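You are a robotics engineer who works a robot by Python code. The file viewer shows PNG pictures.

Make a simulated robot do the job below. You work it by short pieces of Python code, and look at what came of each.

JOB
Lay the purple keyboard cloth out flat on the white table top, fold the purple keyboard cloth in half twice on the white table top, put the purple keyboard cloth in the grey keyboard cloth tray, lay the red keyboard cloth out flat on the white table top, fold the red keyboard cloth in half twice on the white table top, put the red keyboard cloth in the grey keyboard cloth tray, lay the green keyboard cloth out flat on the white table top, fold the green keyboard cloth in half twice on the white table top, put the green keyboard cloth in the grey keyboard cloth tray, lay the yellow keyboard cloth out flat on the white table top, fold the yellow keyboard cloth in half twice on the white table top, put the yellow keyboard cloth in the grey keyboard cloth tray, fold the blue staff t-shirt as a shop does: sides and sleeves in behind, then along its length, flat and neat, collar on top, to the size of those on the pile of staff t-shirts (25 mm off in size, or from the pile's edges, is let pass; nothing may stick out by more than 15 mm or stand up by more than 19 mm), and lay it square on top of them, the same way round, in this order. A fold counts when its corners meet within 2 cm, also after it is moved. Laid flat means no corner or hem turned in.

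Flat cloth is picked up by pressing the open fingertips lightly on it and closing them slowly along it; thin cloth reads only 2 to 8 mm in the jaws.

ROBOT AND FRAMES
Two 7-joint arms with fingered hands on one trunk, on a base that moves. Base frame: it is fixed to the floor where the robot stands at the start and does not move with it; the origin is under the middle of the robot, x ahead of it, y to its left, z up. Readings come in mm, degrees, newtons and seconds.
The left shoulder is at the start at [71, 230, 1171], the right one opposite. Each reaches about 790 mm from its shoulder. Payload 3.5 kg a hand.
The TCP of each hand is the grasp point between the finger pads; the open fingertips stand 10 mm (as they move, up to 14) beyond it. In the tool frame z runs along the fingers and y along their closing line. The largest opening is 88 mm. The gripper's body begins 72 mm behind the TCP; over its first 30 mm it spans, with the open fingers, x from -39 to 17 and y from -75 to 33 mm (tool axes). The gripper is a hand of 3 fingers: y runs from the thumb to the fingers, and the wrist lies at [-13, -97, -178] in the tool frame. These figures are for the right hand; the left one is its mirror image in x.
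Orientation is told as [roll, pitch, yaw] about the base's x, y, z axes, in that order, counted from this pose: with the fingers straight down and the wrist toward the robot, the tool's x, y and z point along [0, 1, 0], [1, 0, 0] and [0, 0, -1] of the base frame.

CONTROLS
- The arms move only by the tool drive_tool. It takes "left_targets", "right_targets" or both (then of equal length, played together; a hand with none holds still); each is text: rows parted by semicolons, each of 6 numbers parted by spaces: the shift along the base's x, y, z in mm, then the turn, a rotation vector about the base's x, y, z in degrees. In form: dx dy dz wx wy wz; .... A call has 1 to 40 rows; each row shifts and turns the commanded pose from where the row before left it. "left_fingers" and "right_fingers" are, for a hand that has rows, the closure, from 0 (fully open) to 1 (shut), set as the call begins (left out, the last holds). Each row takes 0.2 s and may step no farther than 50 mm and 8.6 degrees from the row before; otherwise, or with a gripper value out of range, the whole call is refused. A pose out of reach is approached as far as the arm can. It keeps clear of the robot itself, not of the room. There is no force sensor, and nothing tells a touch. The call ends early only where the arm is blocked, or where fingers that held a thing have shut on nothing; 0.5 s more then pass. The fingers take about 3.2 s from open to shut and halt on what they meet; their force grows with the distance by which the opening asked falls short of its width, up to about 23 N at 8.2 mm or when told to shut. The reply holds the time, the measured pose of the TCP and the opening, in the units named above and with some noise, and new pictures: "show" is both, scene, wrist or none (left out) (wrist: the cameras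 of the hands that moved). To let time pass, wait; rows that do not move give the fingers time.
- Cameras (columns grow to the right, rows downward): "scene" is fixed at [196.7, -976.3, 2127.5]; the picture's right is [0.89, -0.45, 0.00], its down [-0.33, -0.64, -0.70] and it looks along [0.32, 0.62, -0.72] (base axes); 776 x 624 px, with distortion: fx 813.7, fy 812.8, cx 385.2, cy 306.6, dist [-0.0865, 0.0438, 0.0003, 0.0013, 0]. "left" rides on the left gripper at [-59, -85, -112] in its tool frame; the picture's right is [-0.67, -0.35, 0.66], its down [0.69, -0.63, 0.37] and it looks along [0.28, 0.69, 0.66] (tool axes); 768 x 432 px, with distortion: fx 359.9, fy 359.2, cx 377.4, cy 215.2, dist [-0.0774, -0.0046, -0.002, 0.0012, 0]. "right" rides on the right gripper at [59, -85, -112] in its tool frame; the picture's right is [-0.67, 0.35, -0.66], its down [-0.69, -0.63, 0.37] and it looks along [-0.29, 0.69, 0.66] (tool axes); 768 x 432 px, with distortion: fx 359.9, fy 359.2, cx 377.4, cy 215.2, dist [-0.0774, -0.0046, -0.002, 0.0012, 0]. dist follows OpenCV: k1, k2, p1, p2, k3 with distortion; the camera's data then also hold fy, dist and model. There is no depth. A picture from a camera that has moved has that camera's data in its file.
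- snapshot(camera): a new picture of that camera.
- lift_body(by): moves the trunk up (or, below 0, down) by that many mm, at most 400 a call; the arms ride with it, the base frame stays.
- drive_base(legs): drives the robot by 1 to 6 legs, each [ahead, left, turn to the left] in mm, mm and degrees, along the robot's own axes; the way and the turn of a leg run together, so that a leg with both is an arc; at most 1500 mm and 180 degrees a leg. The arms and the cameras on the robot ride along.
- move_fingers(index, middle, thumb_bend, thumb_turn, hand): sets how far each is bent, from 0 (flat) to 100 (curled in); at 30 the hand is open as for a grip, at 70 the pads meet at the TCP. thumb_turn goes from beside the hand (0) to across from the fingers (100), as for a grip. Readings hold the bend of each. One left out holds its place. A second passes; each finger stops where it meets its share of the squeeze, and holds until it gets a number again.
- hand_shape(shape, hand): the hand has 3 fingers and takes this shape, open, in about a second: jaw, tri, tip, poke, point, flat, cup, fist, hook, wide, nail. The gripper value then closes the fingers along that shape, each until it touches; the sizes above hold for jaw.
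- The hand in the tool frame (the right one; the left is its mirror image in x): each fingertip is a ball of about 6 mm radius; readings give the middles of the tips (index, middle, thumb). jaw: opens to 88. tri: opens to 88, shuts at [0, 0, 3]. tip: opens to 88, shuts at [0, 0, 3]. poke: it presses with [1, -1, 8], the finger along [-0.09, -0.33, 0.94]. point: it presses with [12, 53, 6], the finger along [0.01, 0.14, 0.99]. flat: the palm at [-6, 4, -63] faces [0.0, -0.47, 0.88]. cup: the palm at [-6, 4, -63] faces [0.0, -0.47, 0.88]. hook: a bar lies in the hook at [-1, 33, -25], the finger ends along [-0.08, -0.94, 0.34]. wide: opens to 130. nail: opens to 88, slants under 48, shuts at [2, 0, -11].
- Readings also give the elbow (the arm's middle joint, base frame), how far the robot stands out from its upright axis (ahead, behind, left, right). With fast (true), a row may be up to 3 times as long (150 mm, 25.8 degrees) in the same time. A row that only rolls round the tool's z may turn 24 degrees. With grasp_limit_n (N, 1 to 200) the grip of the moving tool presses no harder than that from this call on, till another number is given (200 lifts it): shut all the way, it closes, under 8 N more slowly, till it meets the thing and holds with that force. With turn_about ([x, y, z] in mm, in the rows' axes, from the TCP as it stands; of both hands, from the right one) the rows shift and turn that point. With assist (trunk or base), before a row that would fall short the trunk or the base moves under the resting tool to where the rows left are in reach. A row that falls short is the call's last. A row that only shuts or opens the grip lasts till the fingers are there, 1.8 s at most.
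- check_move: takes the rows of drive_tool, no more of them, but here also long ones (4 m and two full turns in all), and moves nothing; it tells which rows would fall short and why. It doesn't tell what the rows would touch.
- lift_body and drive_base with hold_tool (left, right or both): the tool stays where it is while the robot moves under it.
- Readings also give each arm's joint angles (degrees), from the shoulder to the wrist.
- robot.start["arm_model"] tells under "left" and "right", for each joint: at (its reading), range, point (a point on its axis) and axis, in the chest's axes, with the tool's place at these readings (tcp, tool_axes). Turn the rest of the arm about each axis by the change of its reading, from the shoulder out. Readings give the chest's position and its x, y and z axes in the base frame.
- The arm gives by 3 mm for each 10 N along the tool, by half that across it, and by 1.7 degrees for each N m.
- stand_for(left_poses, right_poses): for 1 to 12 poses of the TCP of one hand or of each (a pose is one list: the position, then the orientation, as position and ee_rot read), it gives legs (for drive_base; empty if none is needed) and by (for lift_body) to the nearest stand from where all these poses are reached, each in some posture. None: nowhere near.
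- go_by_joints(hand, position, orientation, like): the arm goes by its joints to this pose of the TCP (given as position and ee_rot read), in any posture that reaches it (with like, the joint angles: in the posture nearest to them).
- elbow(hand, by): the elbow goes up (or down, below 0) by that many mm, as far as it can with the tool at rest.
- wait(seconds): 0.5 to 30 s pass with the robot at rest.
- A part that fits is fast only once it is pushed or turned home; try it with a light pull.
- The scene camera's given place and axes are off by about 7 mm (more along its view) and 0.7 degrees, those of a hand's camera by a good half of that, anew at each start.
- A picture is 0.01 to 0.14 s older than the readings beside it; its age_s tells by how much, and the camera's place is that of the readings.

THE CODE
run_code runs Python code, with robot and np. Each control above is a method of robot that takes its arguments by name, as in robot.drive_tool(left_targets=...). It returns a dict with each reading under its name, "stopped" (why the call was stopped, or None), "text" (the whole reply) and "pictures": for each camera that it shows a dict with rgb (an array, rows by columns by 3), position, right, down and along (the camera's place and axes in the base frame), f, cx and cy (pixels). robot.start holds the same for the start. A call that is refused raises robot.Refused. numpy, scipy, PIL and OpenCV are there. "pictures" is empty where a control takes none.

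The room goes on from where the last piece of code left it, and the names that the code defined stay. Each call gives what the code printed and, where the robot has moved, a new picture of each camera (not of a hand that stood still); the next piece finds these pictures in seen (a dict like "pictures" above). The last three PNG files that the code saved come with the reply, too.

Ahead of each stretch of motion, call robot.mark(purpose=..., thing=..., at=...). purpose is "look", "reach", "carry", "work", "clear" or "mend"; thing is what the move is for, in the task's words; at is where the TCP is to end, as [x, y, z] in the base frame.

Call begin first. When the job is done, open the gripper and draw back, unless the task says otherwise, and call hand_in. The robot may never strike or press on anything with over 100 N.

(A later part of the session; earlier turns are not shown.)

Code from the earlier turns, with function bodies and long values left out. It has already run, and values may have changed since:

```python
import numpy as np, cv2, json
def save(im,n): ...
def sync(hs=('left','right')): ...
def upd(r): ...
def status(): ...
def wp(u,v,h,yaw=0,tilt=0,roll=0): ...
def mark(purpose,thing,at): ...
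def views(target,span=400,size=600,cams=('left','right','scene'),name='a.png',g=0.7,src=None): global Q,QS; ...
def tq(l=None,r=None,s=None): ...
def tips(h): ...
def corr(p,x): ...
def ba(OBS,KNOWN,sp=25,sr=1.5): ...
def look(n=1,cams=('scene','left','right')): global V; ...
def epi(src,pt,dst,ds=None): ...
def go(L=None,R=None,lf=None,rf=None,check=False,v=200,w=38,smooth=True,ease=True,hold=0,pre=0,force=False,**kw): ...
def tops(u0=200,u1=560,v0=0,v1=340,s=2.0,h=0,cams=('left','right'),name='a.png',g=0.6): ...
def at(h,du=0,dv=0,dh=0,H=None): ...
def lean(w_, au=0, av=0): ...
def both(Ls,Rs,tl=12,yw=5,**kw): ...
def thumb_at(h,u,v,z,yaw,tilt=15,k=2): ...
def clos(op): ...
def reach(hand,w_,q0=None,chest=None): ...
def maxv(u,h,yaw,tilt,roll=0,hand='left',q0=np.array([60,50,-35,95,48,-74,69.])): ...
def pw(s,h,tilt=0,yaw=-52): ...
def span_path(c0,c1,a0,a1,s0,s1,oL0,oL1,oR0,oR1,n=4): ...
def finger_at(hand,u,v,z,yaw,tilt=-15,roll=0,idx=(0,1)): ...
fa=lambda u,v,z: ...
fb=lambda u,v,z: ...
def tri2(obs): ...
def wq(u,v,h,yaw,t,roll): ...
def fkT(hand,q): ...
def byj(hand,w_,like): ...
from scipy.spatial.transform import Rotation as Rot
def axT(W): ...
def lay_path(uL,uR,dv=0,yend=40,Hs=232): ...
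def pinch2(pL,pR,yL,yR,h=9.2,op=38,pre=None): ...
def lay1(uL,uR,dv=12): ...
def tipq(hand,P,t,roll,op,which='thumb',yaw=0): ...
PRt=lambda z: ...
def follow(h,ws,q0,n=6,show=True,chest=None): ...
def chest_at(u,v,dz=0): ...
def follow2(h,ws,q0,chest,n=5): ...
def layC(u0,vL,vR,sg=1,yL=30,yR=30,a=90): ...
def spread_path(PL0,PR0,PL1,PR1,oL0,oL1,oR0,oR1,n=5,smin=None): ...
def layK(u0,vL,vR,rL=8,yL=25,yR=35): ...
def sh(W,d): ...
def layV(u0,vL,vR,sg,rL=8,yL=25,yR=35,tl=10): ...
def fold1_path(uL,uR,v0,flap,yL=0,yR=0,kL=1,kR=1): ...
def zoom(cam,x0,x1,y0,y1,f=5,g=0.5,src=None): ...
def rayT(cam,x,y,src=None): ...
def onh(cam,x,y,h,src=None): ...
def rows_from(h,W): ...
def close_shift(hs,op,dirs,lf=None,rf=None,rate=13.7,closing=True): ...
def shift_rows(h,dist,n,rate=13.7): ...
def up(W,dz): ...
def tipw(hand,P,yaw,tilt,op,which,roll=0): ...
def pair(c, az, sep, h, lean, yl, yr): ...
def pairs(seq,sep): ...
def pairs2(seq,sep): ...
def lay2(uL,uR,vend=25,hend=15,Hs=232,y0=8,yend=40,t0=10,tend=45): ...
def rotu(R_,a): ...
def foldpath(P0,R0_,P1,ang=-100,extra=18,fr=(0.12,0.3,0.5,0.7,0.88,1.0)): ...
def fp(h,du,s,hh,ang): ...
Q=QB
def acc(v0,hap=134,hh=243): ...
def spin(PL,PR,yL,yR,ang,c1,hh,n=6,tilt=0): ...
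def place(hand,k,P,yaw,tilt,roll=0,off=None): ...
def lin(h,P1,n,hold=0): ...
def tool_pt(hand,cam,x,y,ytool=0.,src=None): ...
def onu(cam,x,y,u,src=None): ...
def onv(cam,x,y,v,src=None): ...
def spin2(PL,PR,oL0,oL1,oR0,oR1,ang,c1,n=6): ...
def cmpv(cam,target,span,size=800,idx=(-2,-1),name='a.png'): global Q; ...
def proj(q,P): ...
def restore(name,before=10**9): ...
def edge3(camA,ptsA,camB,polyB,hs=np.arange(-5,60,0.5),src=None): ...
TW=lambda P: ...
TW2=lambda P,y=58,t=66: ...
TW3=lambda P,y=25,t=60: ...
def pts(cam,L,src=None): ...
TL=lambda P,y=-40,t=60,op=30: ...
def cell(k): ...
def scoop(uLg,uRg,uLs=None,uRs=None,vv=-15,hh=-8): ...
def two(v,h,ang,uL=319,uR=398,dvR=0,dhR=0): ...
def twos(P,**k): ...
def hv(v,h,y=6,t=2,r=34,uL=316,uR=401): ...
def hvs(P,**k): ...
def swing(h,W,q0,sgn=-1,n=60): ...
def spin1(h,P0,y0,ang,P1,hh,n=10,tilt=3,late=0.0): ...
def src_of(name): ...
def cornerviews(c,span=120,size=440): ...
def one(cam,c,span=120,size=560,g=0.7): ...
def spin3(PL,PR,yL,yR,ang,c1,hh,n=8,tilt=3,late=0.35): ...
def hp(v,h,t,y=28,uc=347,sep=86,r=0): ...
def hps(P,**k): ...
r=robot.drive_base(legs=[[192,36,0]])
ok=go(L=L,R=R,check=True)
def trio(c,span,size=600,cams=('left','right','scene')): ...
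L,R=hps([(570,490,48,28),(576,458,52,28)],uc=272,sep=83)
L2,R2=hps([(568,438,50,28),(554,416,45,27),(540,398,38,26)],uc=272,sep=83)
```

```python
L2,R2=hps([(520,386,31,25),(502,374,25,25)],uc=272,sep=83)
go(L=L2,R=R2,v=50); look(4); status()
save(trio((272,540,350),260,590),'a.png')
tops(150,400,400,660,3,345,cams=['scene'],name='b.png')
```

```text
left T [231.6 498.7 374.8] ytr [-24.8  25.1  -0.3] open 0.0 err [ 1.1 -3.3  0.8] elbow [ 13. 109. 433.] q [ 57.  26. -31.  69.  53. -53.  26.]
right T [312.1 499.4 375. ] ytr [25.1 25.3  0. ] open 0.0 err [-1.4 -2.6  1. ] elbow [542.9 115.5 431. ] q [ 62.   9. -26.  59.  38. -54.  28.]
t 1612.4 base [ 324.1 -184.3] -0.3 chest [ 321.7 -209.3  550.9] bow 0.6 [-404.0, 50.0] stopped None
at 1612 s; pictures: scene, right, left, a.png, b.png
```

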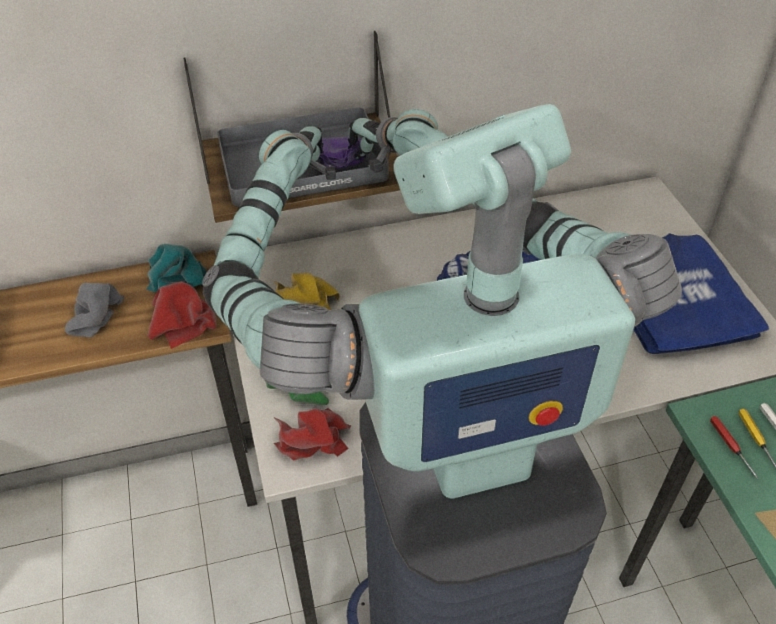

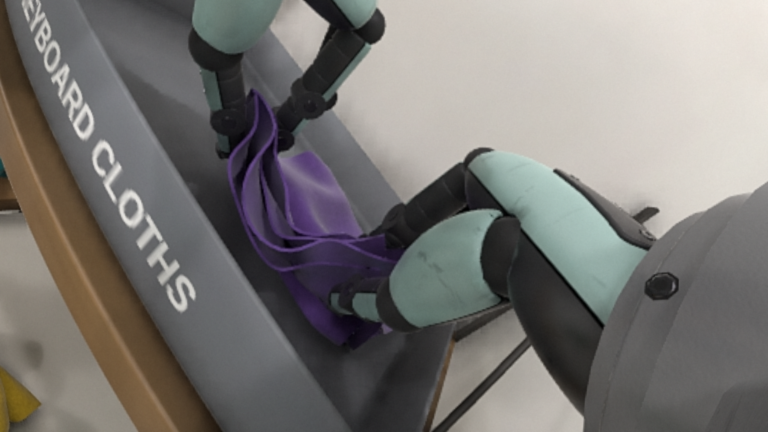

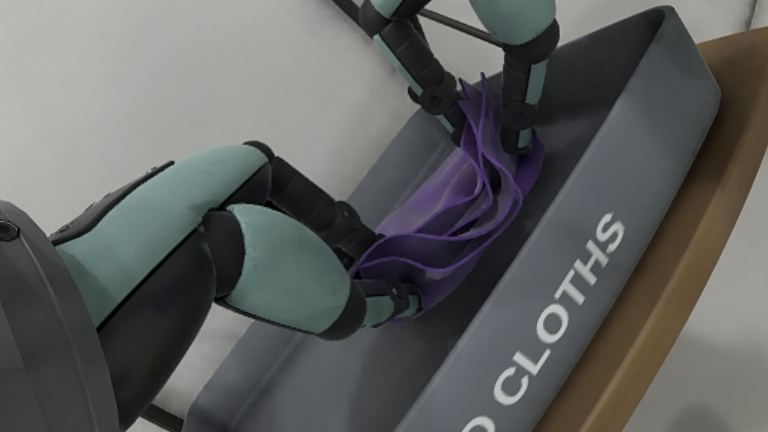

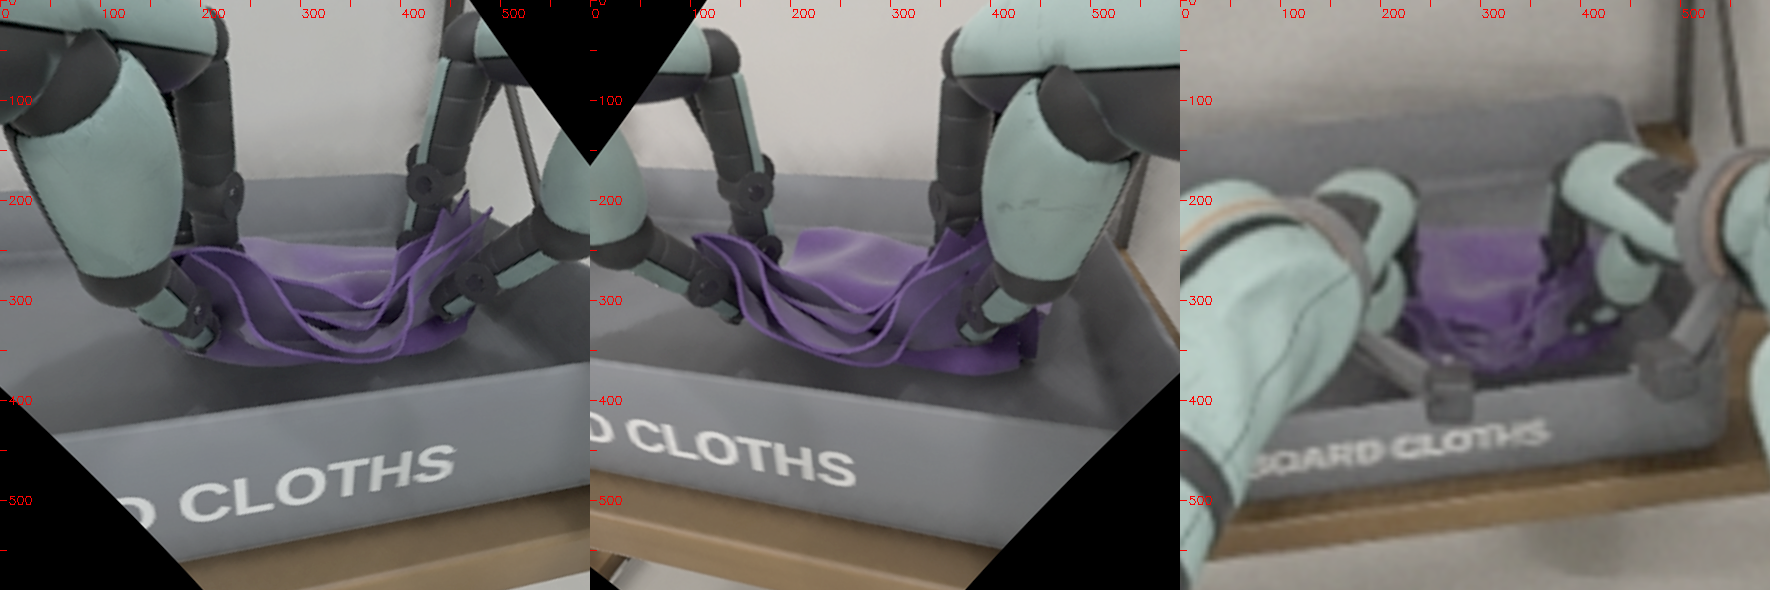

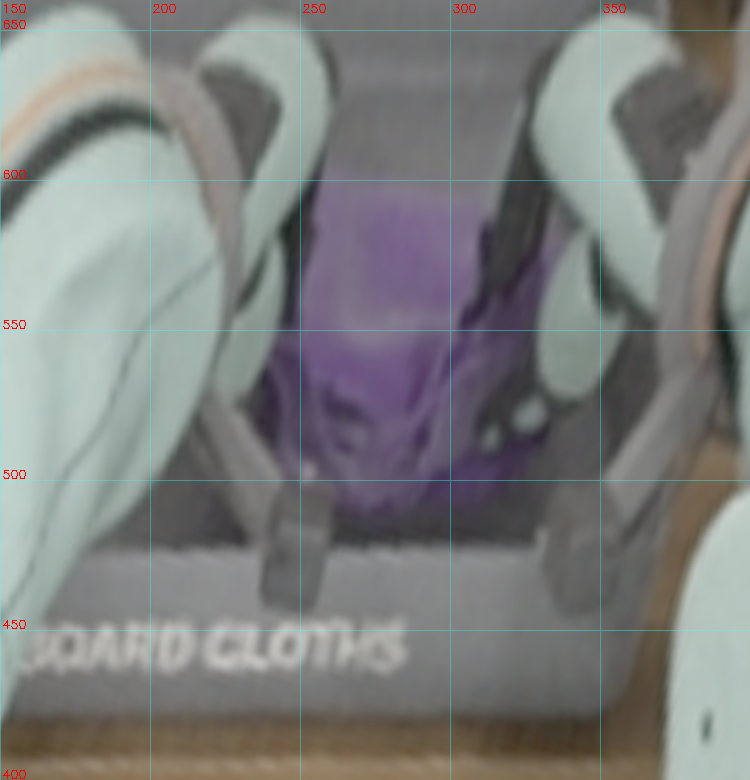

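```python
sync()
L2,R2=hps([(503,363,27,25),(521,361,30,25)],uc=272,sep=81)
go(L=L2,R=R2,v=40); look(2); a=trio((272,540,350),260,560)
mark('clear','purple keyboard cloth',(340,470,420))
go(L=at('left',0,0,5),R=at('right',0,0,5),lf=clos(22),rf=clos(22),v=20,hold=3)
look(2); b=trio((272,540,350),260,560); print(tips('left'),tips('right'))
save(np.vstack([a,b]),'a.png')
tops(150,400,400,660,3,345,cams=['scene'],name='b.png')
```

```text
[[242.1 533.8 372.6]
 [230.1 538.9 372.4]
 [224.4 508.  354.9]] [[303.  532.8 372. ]
 [315.8 537.7 372.9]
 [320.8 506.6 355.4]]
at 1616 s; pictures: scene, right, left, a.png, b.png
```

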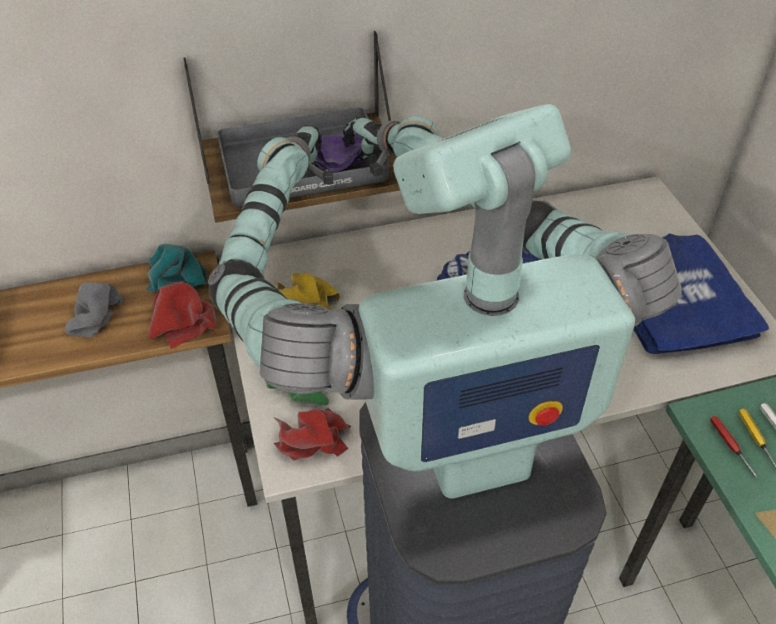

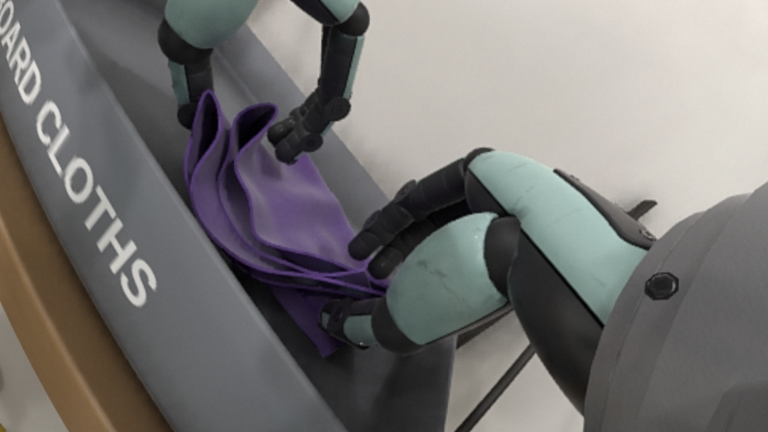

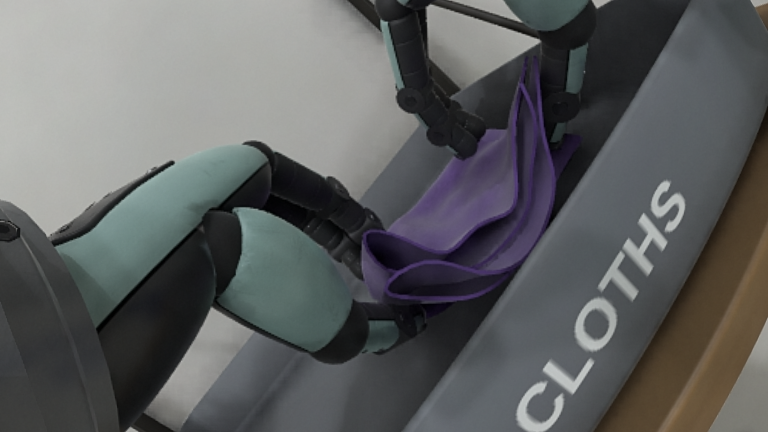

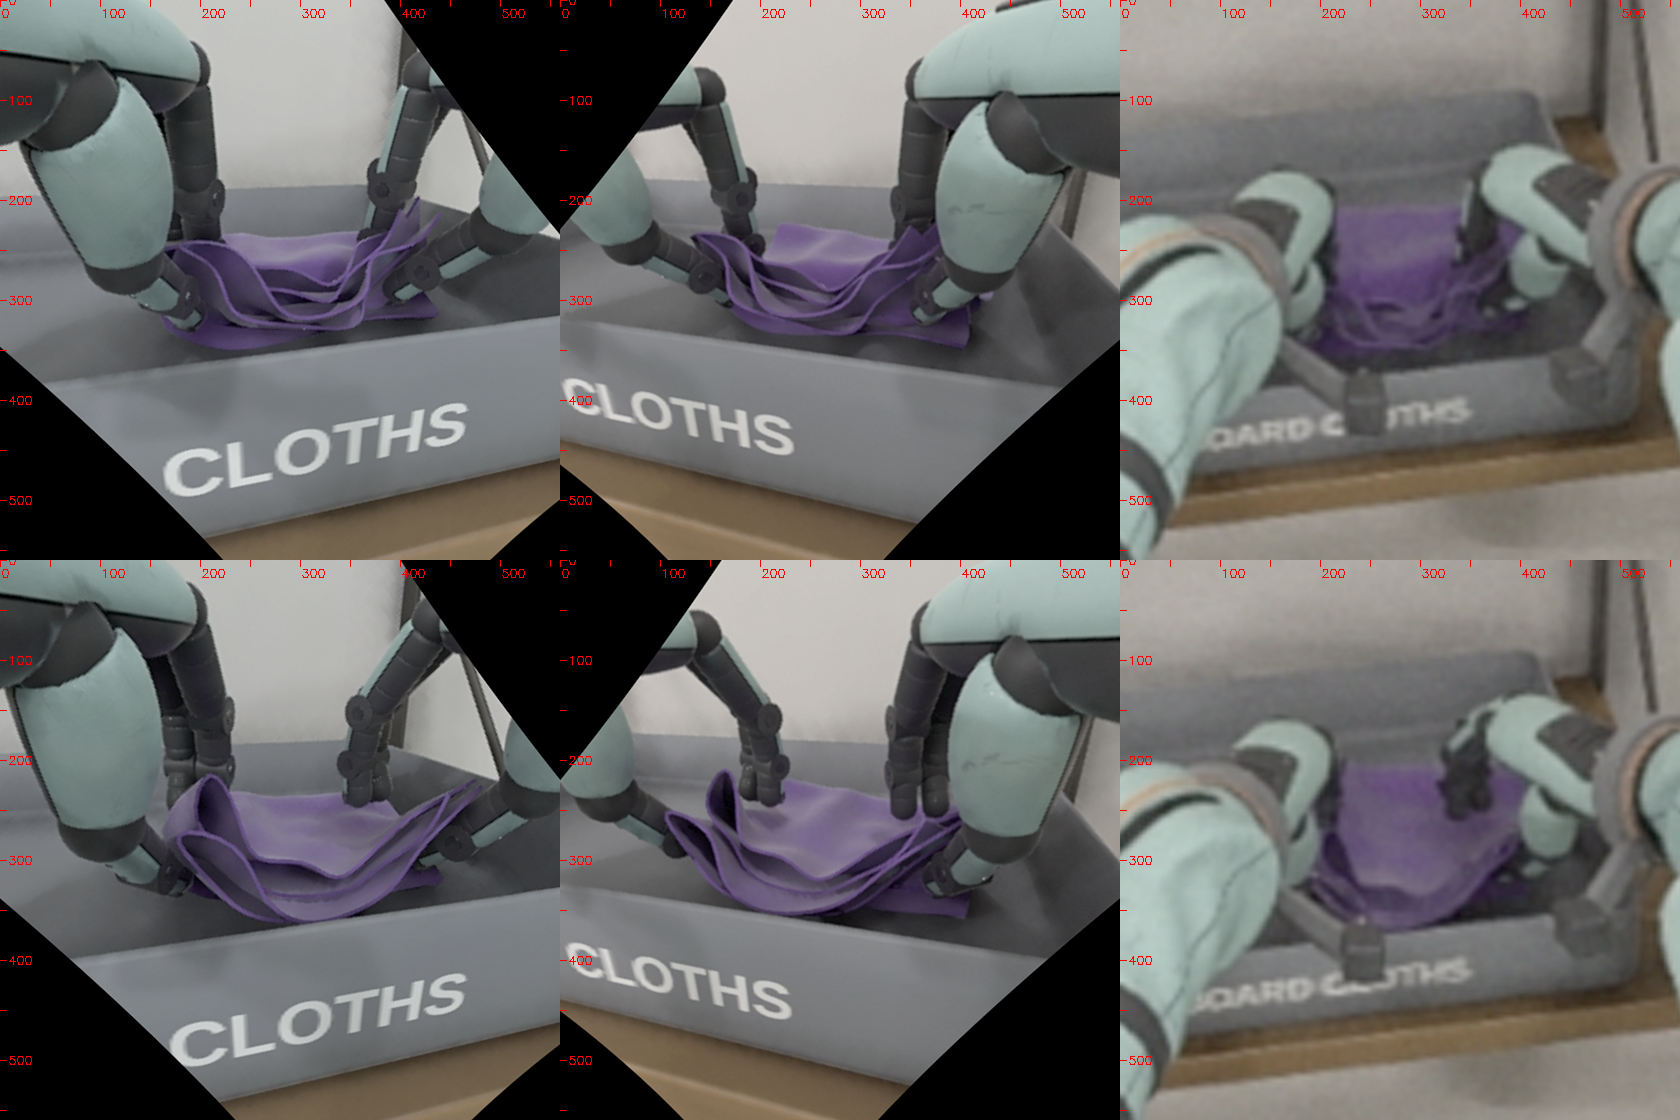

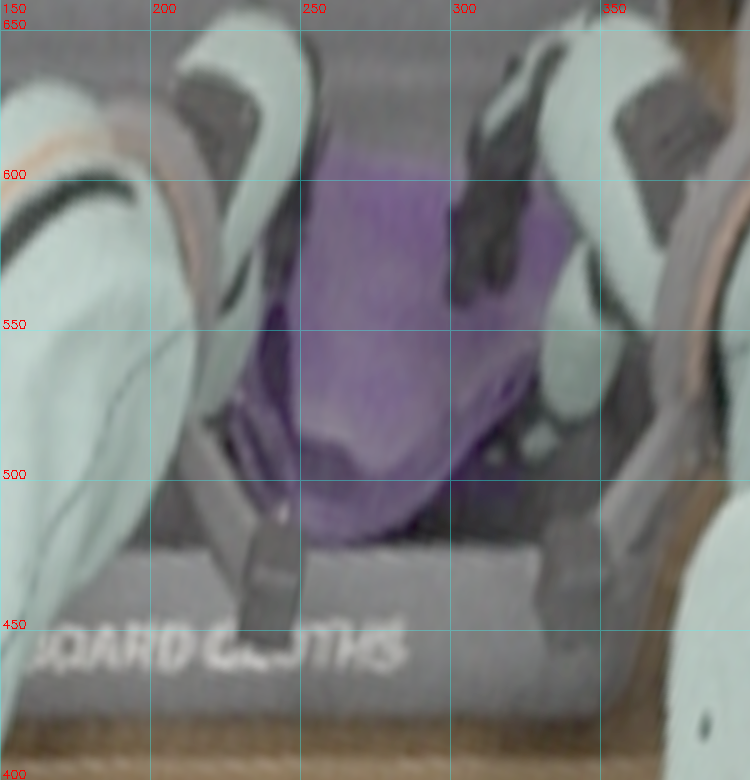

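```python
L=[wp(221,504,380,-25,26,0),wp(205,485,394,-27,24,0)]; R=[wp(321,504,380,22,26,0),wp(334,485,394,20,24,0)]
go(L=L,R=R,lf=clos(34),rf=clos(34),v=50); look(2); a=trio((272,520,350),260,560)
go(L=[wp(192,462,412,-28,24,0),wp(185,450,430,-30,20,0)],R=[wp(342,462,412,22,24,0),wp(346,450,430,26,20,0)],v=80,hold=2)
look(4); b=trio((272,520,350),260,560); status()
save(np.vstack([a,b]),'a.png')
views((290,475,348),150,800,cams=('left','right'),name='c.png')
```

```text
left T [183.9 448.9 430.8] ytr [-30.3  19.9   0.5] open 34.8 err [-1.1 -1.1  0.8] elbow [-43.8  97.1 456. ] q [ 57.  38. -28.  84.  72. -70.  27.]
right T [347.2 448.1 430.5] ytr [26.  19.7 -0.2] open 35.2 err [ 1.2 -1.9  0.5] elbow [584.6 116.  433. ] q [ 60.  17. -24.  79.  52. -80.  39.]
t 1619.2 base [ 324.1 -184.3] -0.3 chest [ 321.6 -209.6  551.3] bow 0.6 [-404.0, 50.0] stopped None
at 1619 s; pictures: scene, right, left, a.png, c.png
```

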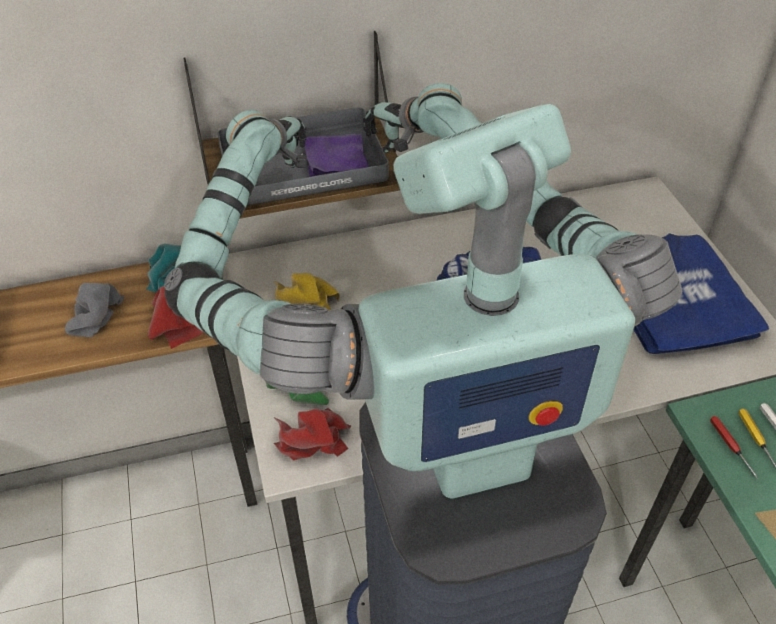

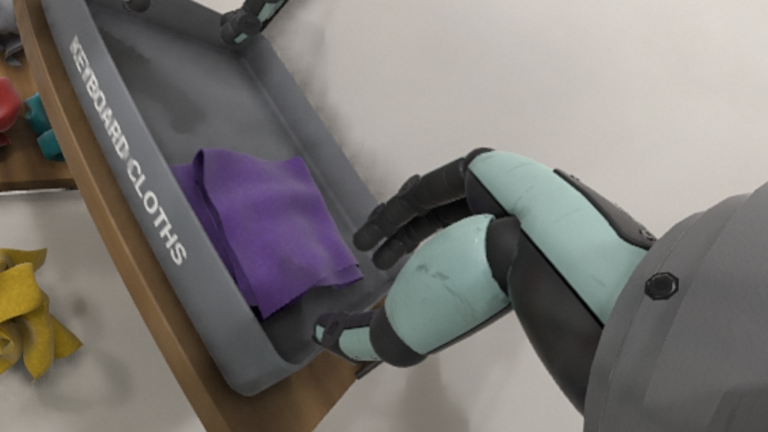

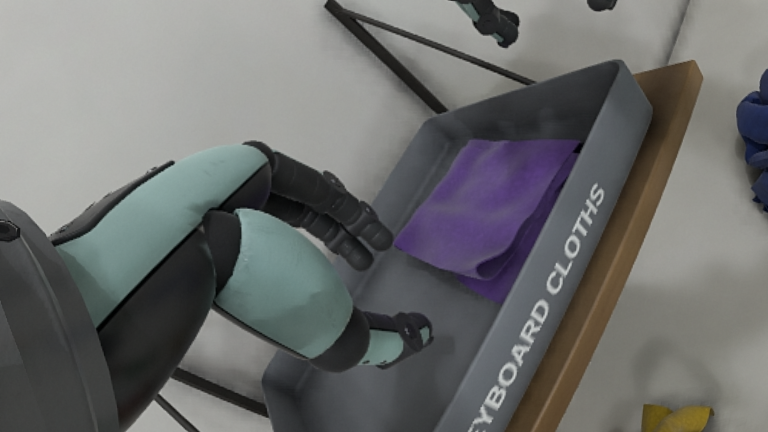

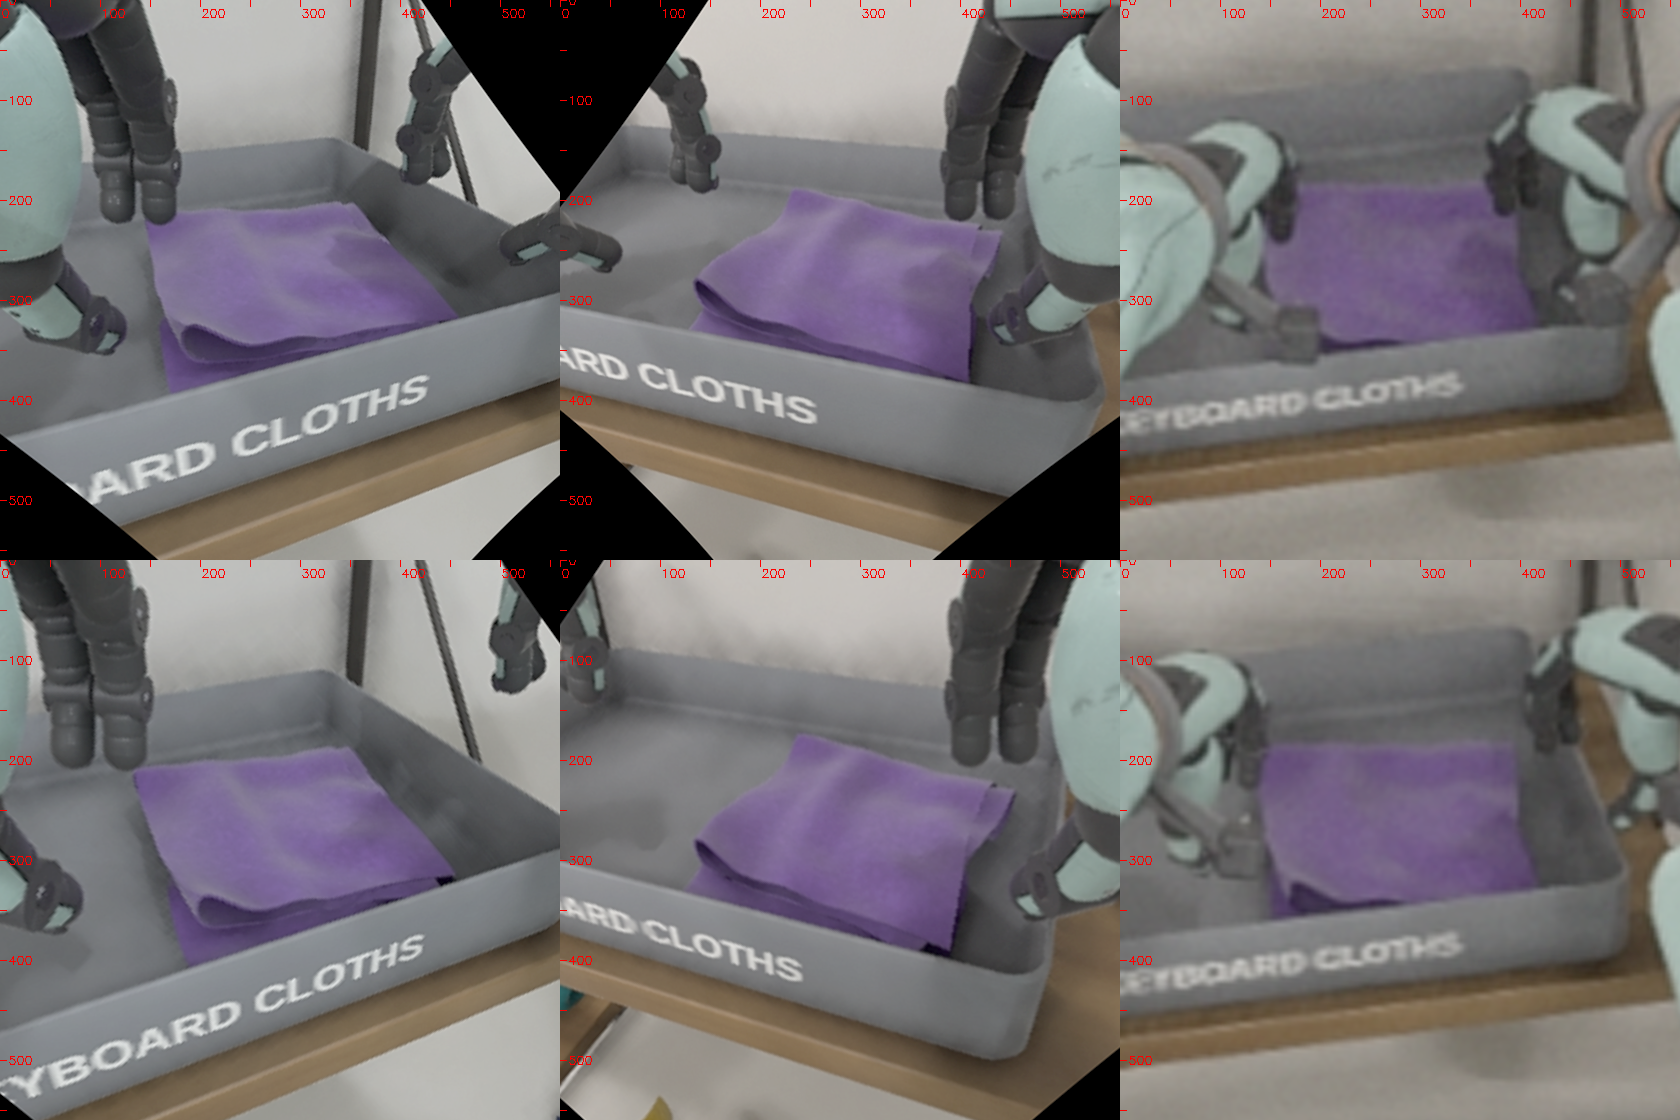

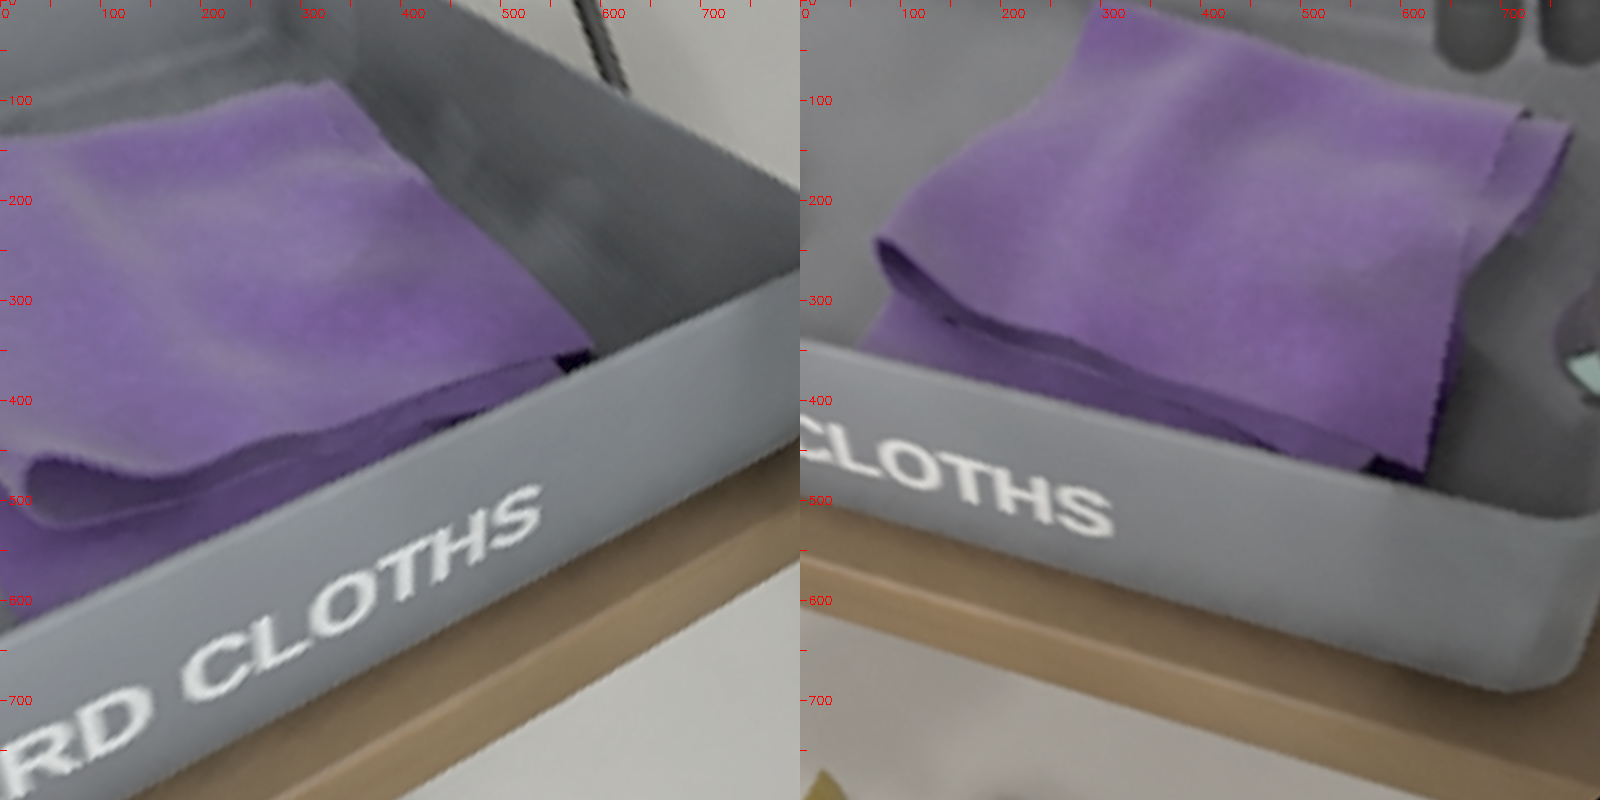

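```python
mark('look','purple keyboard cloth',(345,530,480))
go(L=wp(200,535,470,-20,18,0),R=wp(335,535,470,22,18,0),v=120,hold=1)
look(5); status()
views((268,475,348),170,850,cams=('left','right'),name='c.png')
tops(180,380,420,630,4,346,cams=['left','right'],name='b.png')
```

```text
left T [199.1 535.  470.4] ytr [-20.5  18.1   0.4] open 34.8 err [-0.9  0.   0.4] elbow [ 36.8 141.5 524. ] q [ 75.  27. -30.  51.  66. -66.  25.]
right T [336.5 535.  470.5] ytr [22.1 18.  -0.3] open 35.2 err [1.5 0.  0.5] elbow [516.5 143.7 541. ] q [ 83.  10. -23.  37.  52. -63.  24.]
t 1621.2 base [ 324.1 -184.3] -0.3 chest [ 321.6 -208.7  551.3] bow 0.6 [-404.0, 50.0] stopped None
at 1621 s; pictures: scene, right, left, c.png, b.png
```

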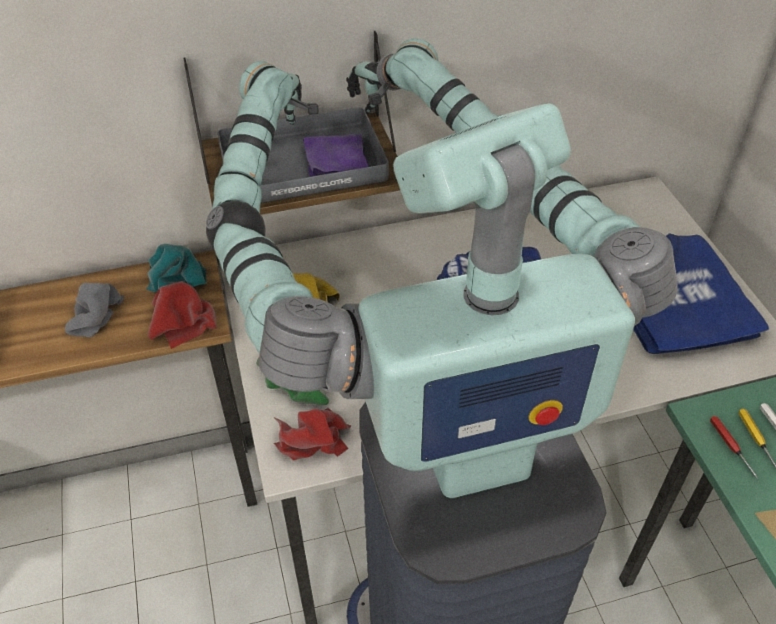

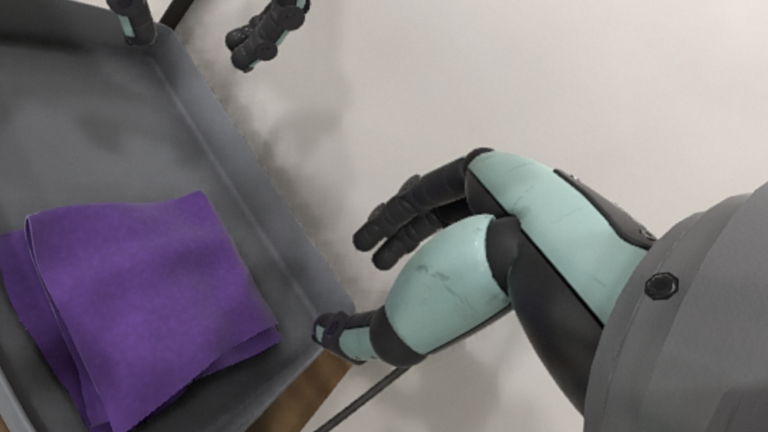

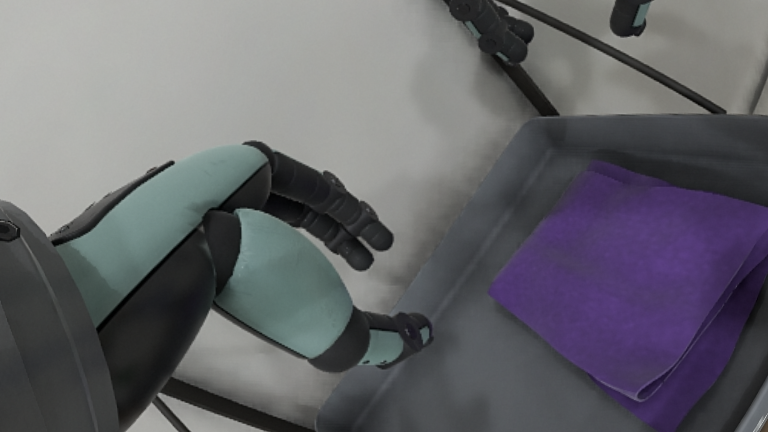

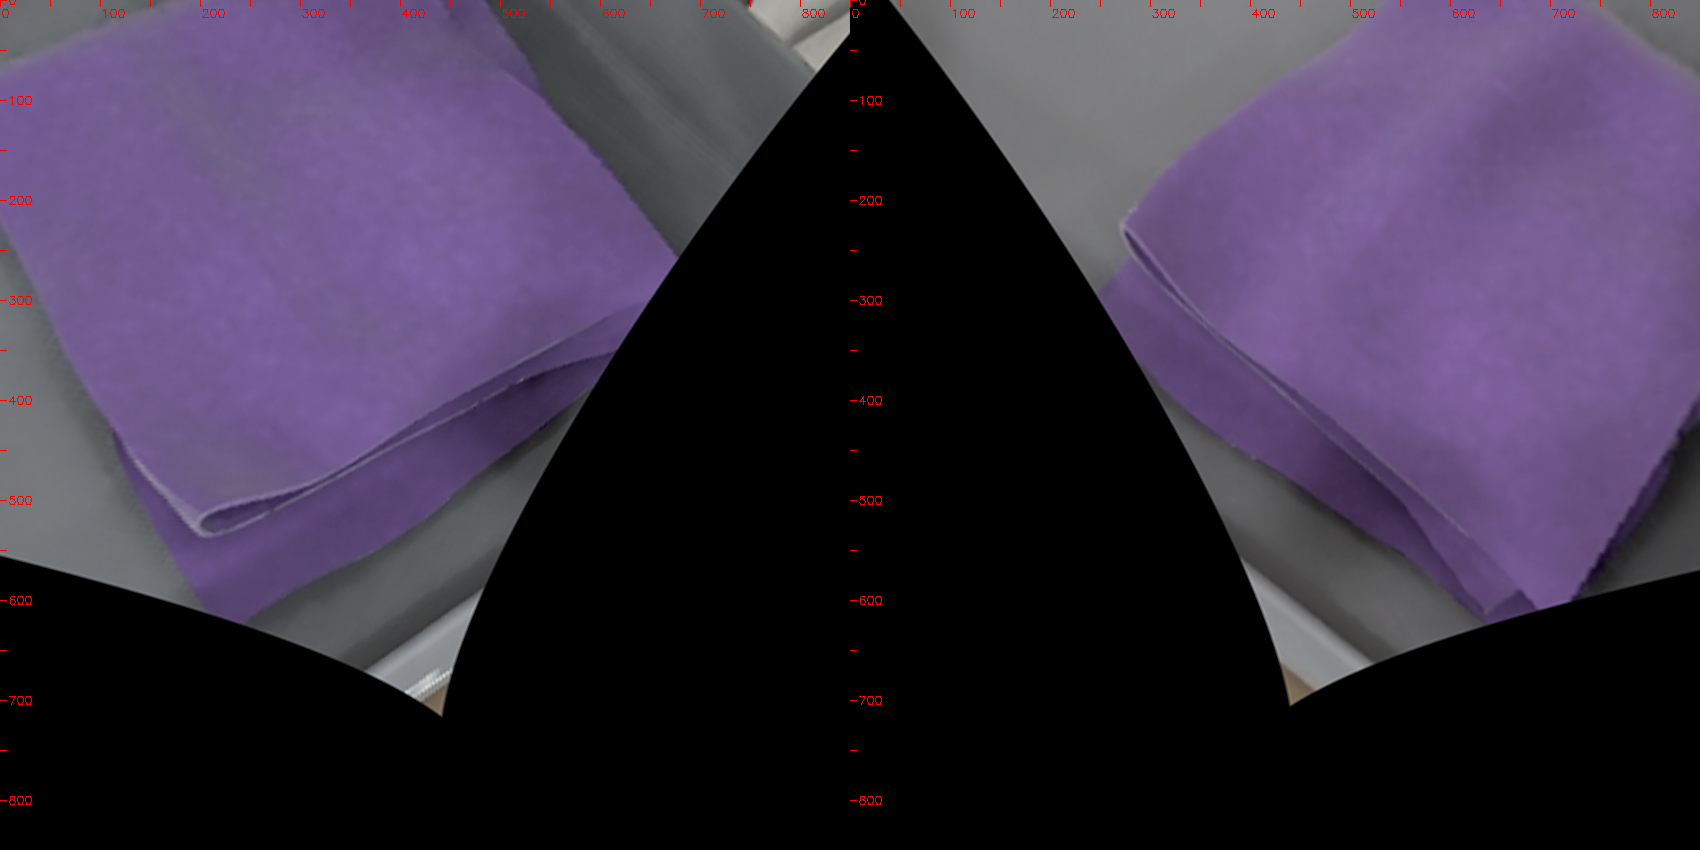

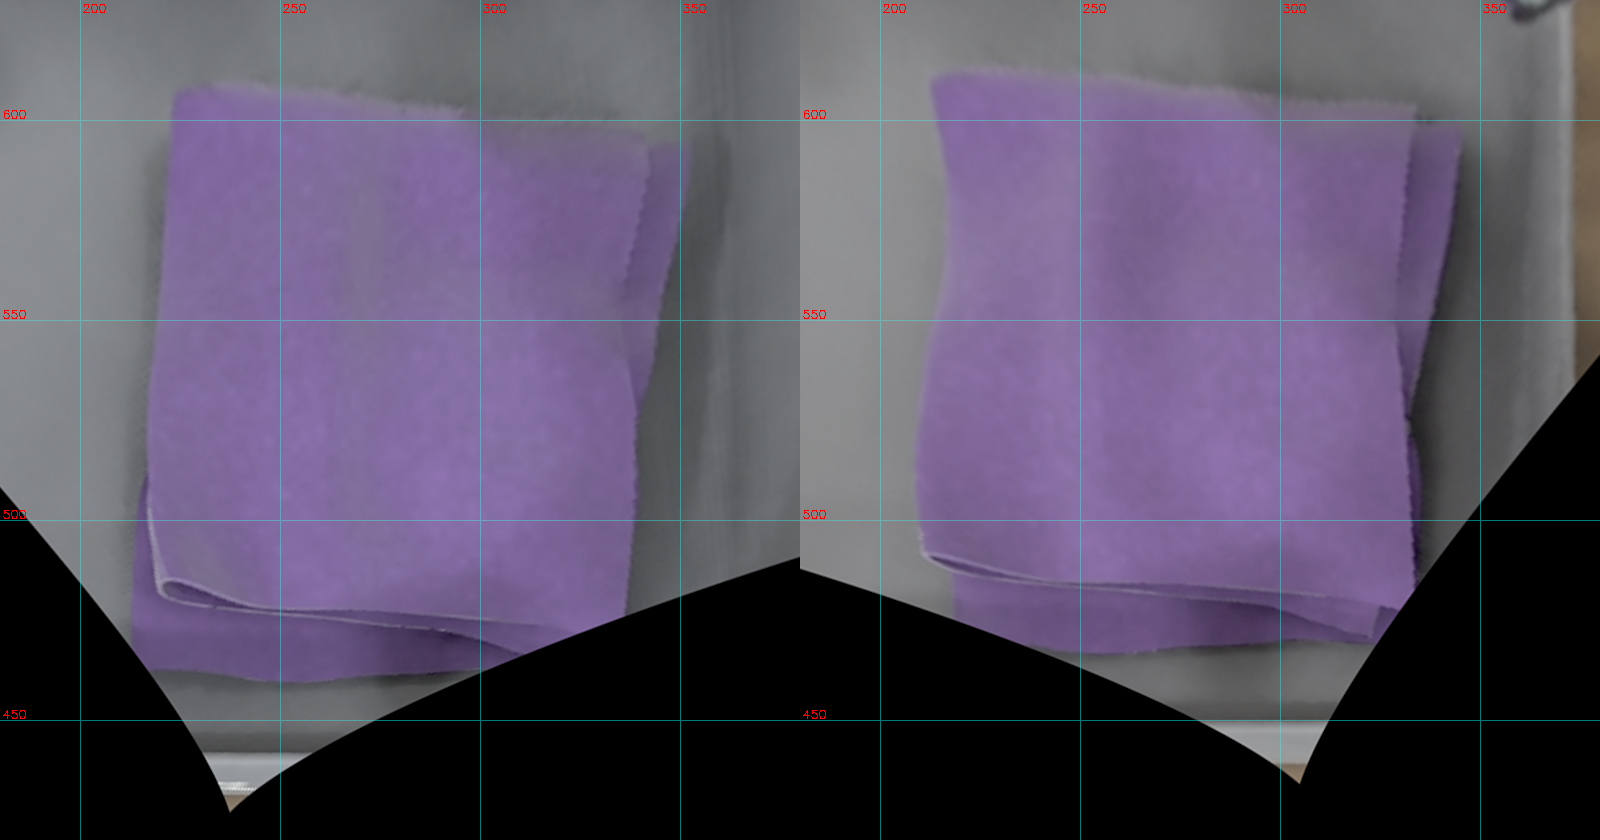

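```python
mark('clear','purple keyboard cloth',(335,300,470))
go(L=wp(200,485,465,-20,4,0),R=wp(335,485,465,22,4,0),v=120)
look(5); views((300,475,346),130,700,cams=('left','right'),name='c.png'); Qp=dict(Q)
tops(190,370,430,620,4,346,cams=['left','right'],name='b.png')
go(L=wp(190,290,450,-22,15,0),R=wp(380,290,450,25,15,0),v=220)
r=robot.drive_base(legs=[[-156,0,0]]); upd(r); sync()
r=robot.lift_body(by=-135); upd(r); sync(); status()
mark('reach','red keyboard cloth',(190,100,60))
go(L=wp(70,40,150,-25,8,0),R=wp(250,90,130,65,12,0),lf=clos(34),rf=clos(34))
look(4); status()
views((130,98,25),260,850,cams=('left','right'),name='a.png')
```

```text
left T [189.7 133.8 317.4] ytr [-22.6  15.1   0.7] open 34.9 err [0. 0. 0.] elbow [-136.8  -78.6  387. ] q [ 64.  64. -40. 131.  78. -90.  82.]
right T [382.6 132.3 317.3] ytr [24.9 14.8 -0.2] open 35.2 err [0. 0. 0.] elbow [705.5 -32.4 336. ] q [  64.   44.  -38.  127.   77. -107.   86.]
t 1628.5 base [ 321.9 -340.1] -0.4 chest [ 321.5 -338.4  412.1] bow 5.5 [-268.0, 186.0] stopped None
left T [ 69.7  40.8 148.5] ytr [-25.    7.9  -0.1] open 34.9 err [-0.3  0.8 -1.5] elbow [-213.3 -235.6  381. ] q [ 18.  86. -34. 139.  50. -51.  64.]
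right T [249.3  92.6 127.8] ytr [64.9 12.   0. ] open 35.2 err [-0.7  2.6 -2.2] elbow [639.1 -56.5 235. ] q [ 51.  27. -54. 105.  64. -64.  28.]
t 1631.1 base [ 321.9 -340.1] -0.4 chest [ 320.6 -338.9  412.2] bow 5.5 [-268.0, 186.0] stopped None
at 1631 s; pictures: scene, right, left, c.png, b.png, a.png
```

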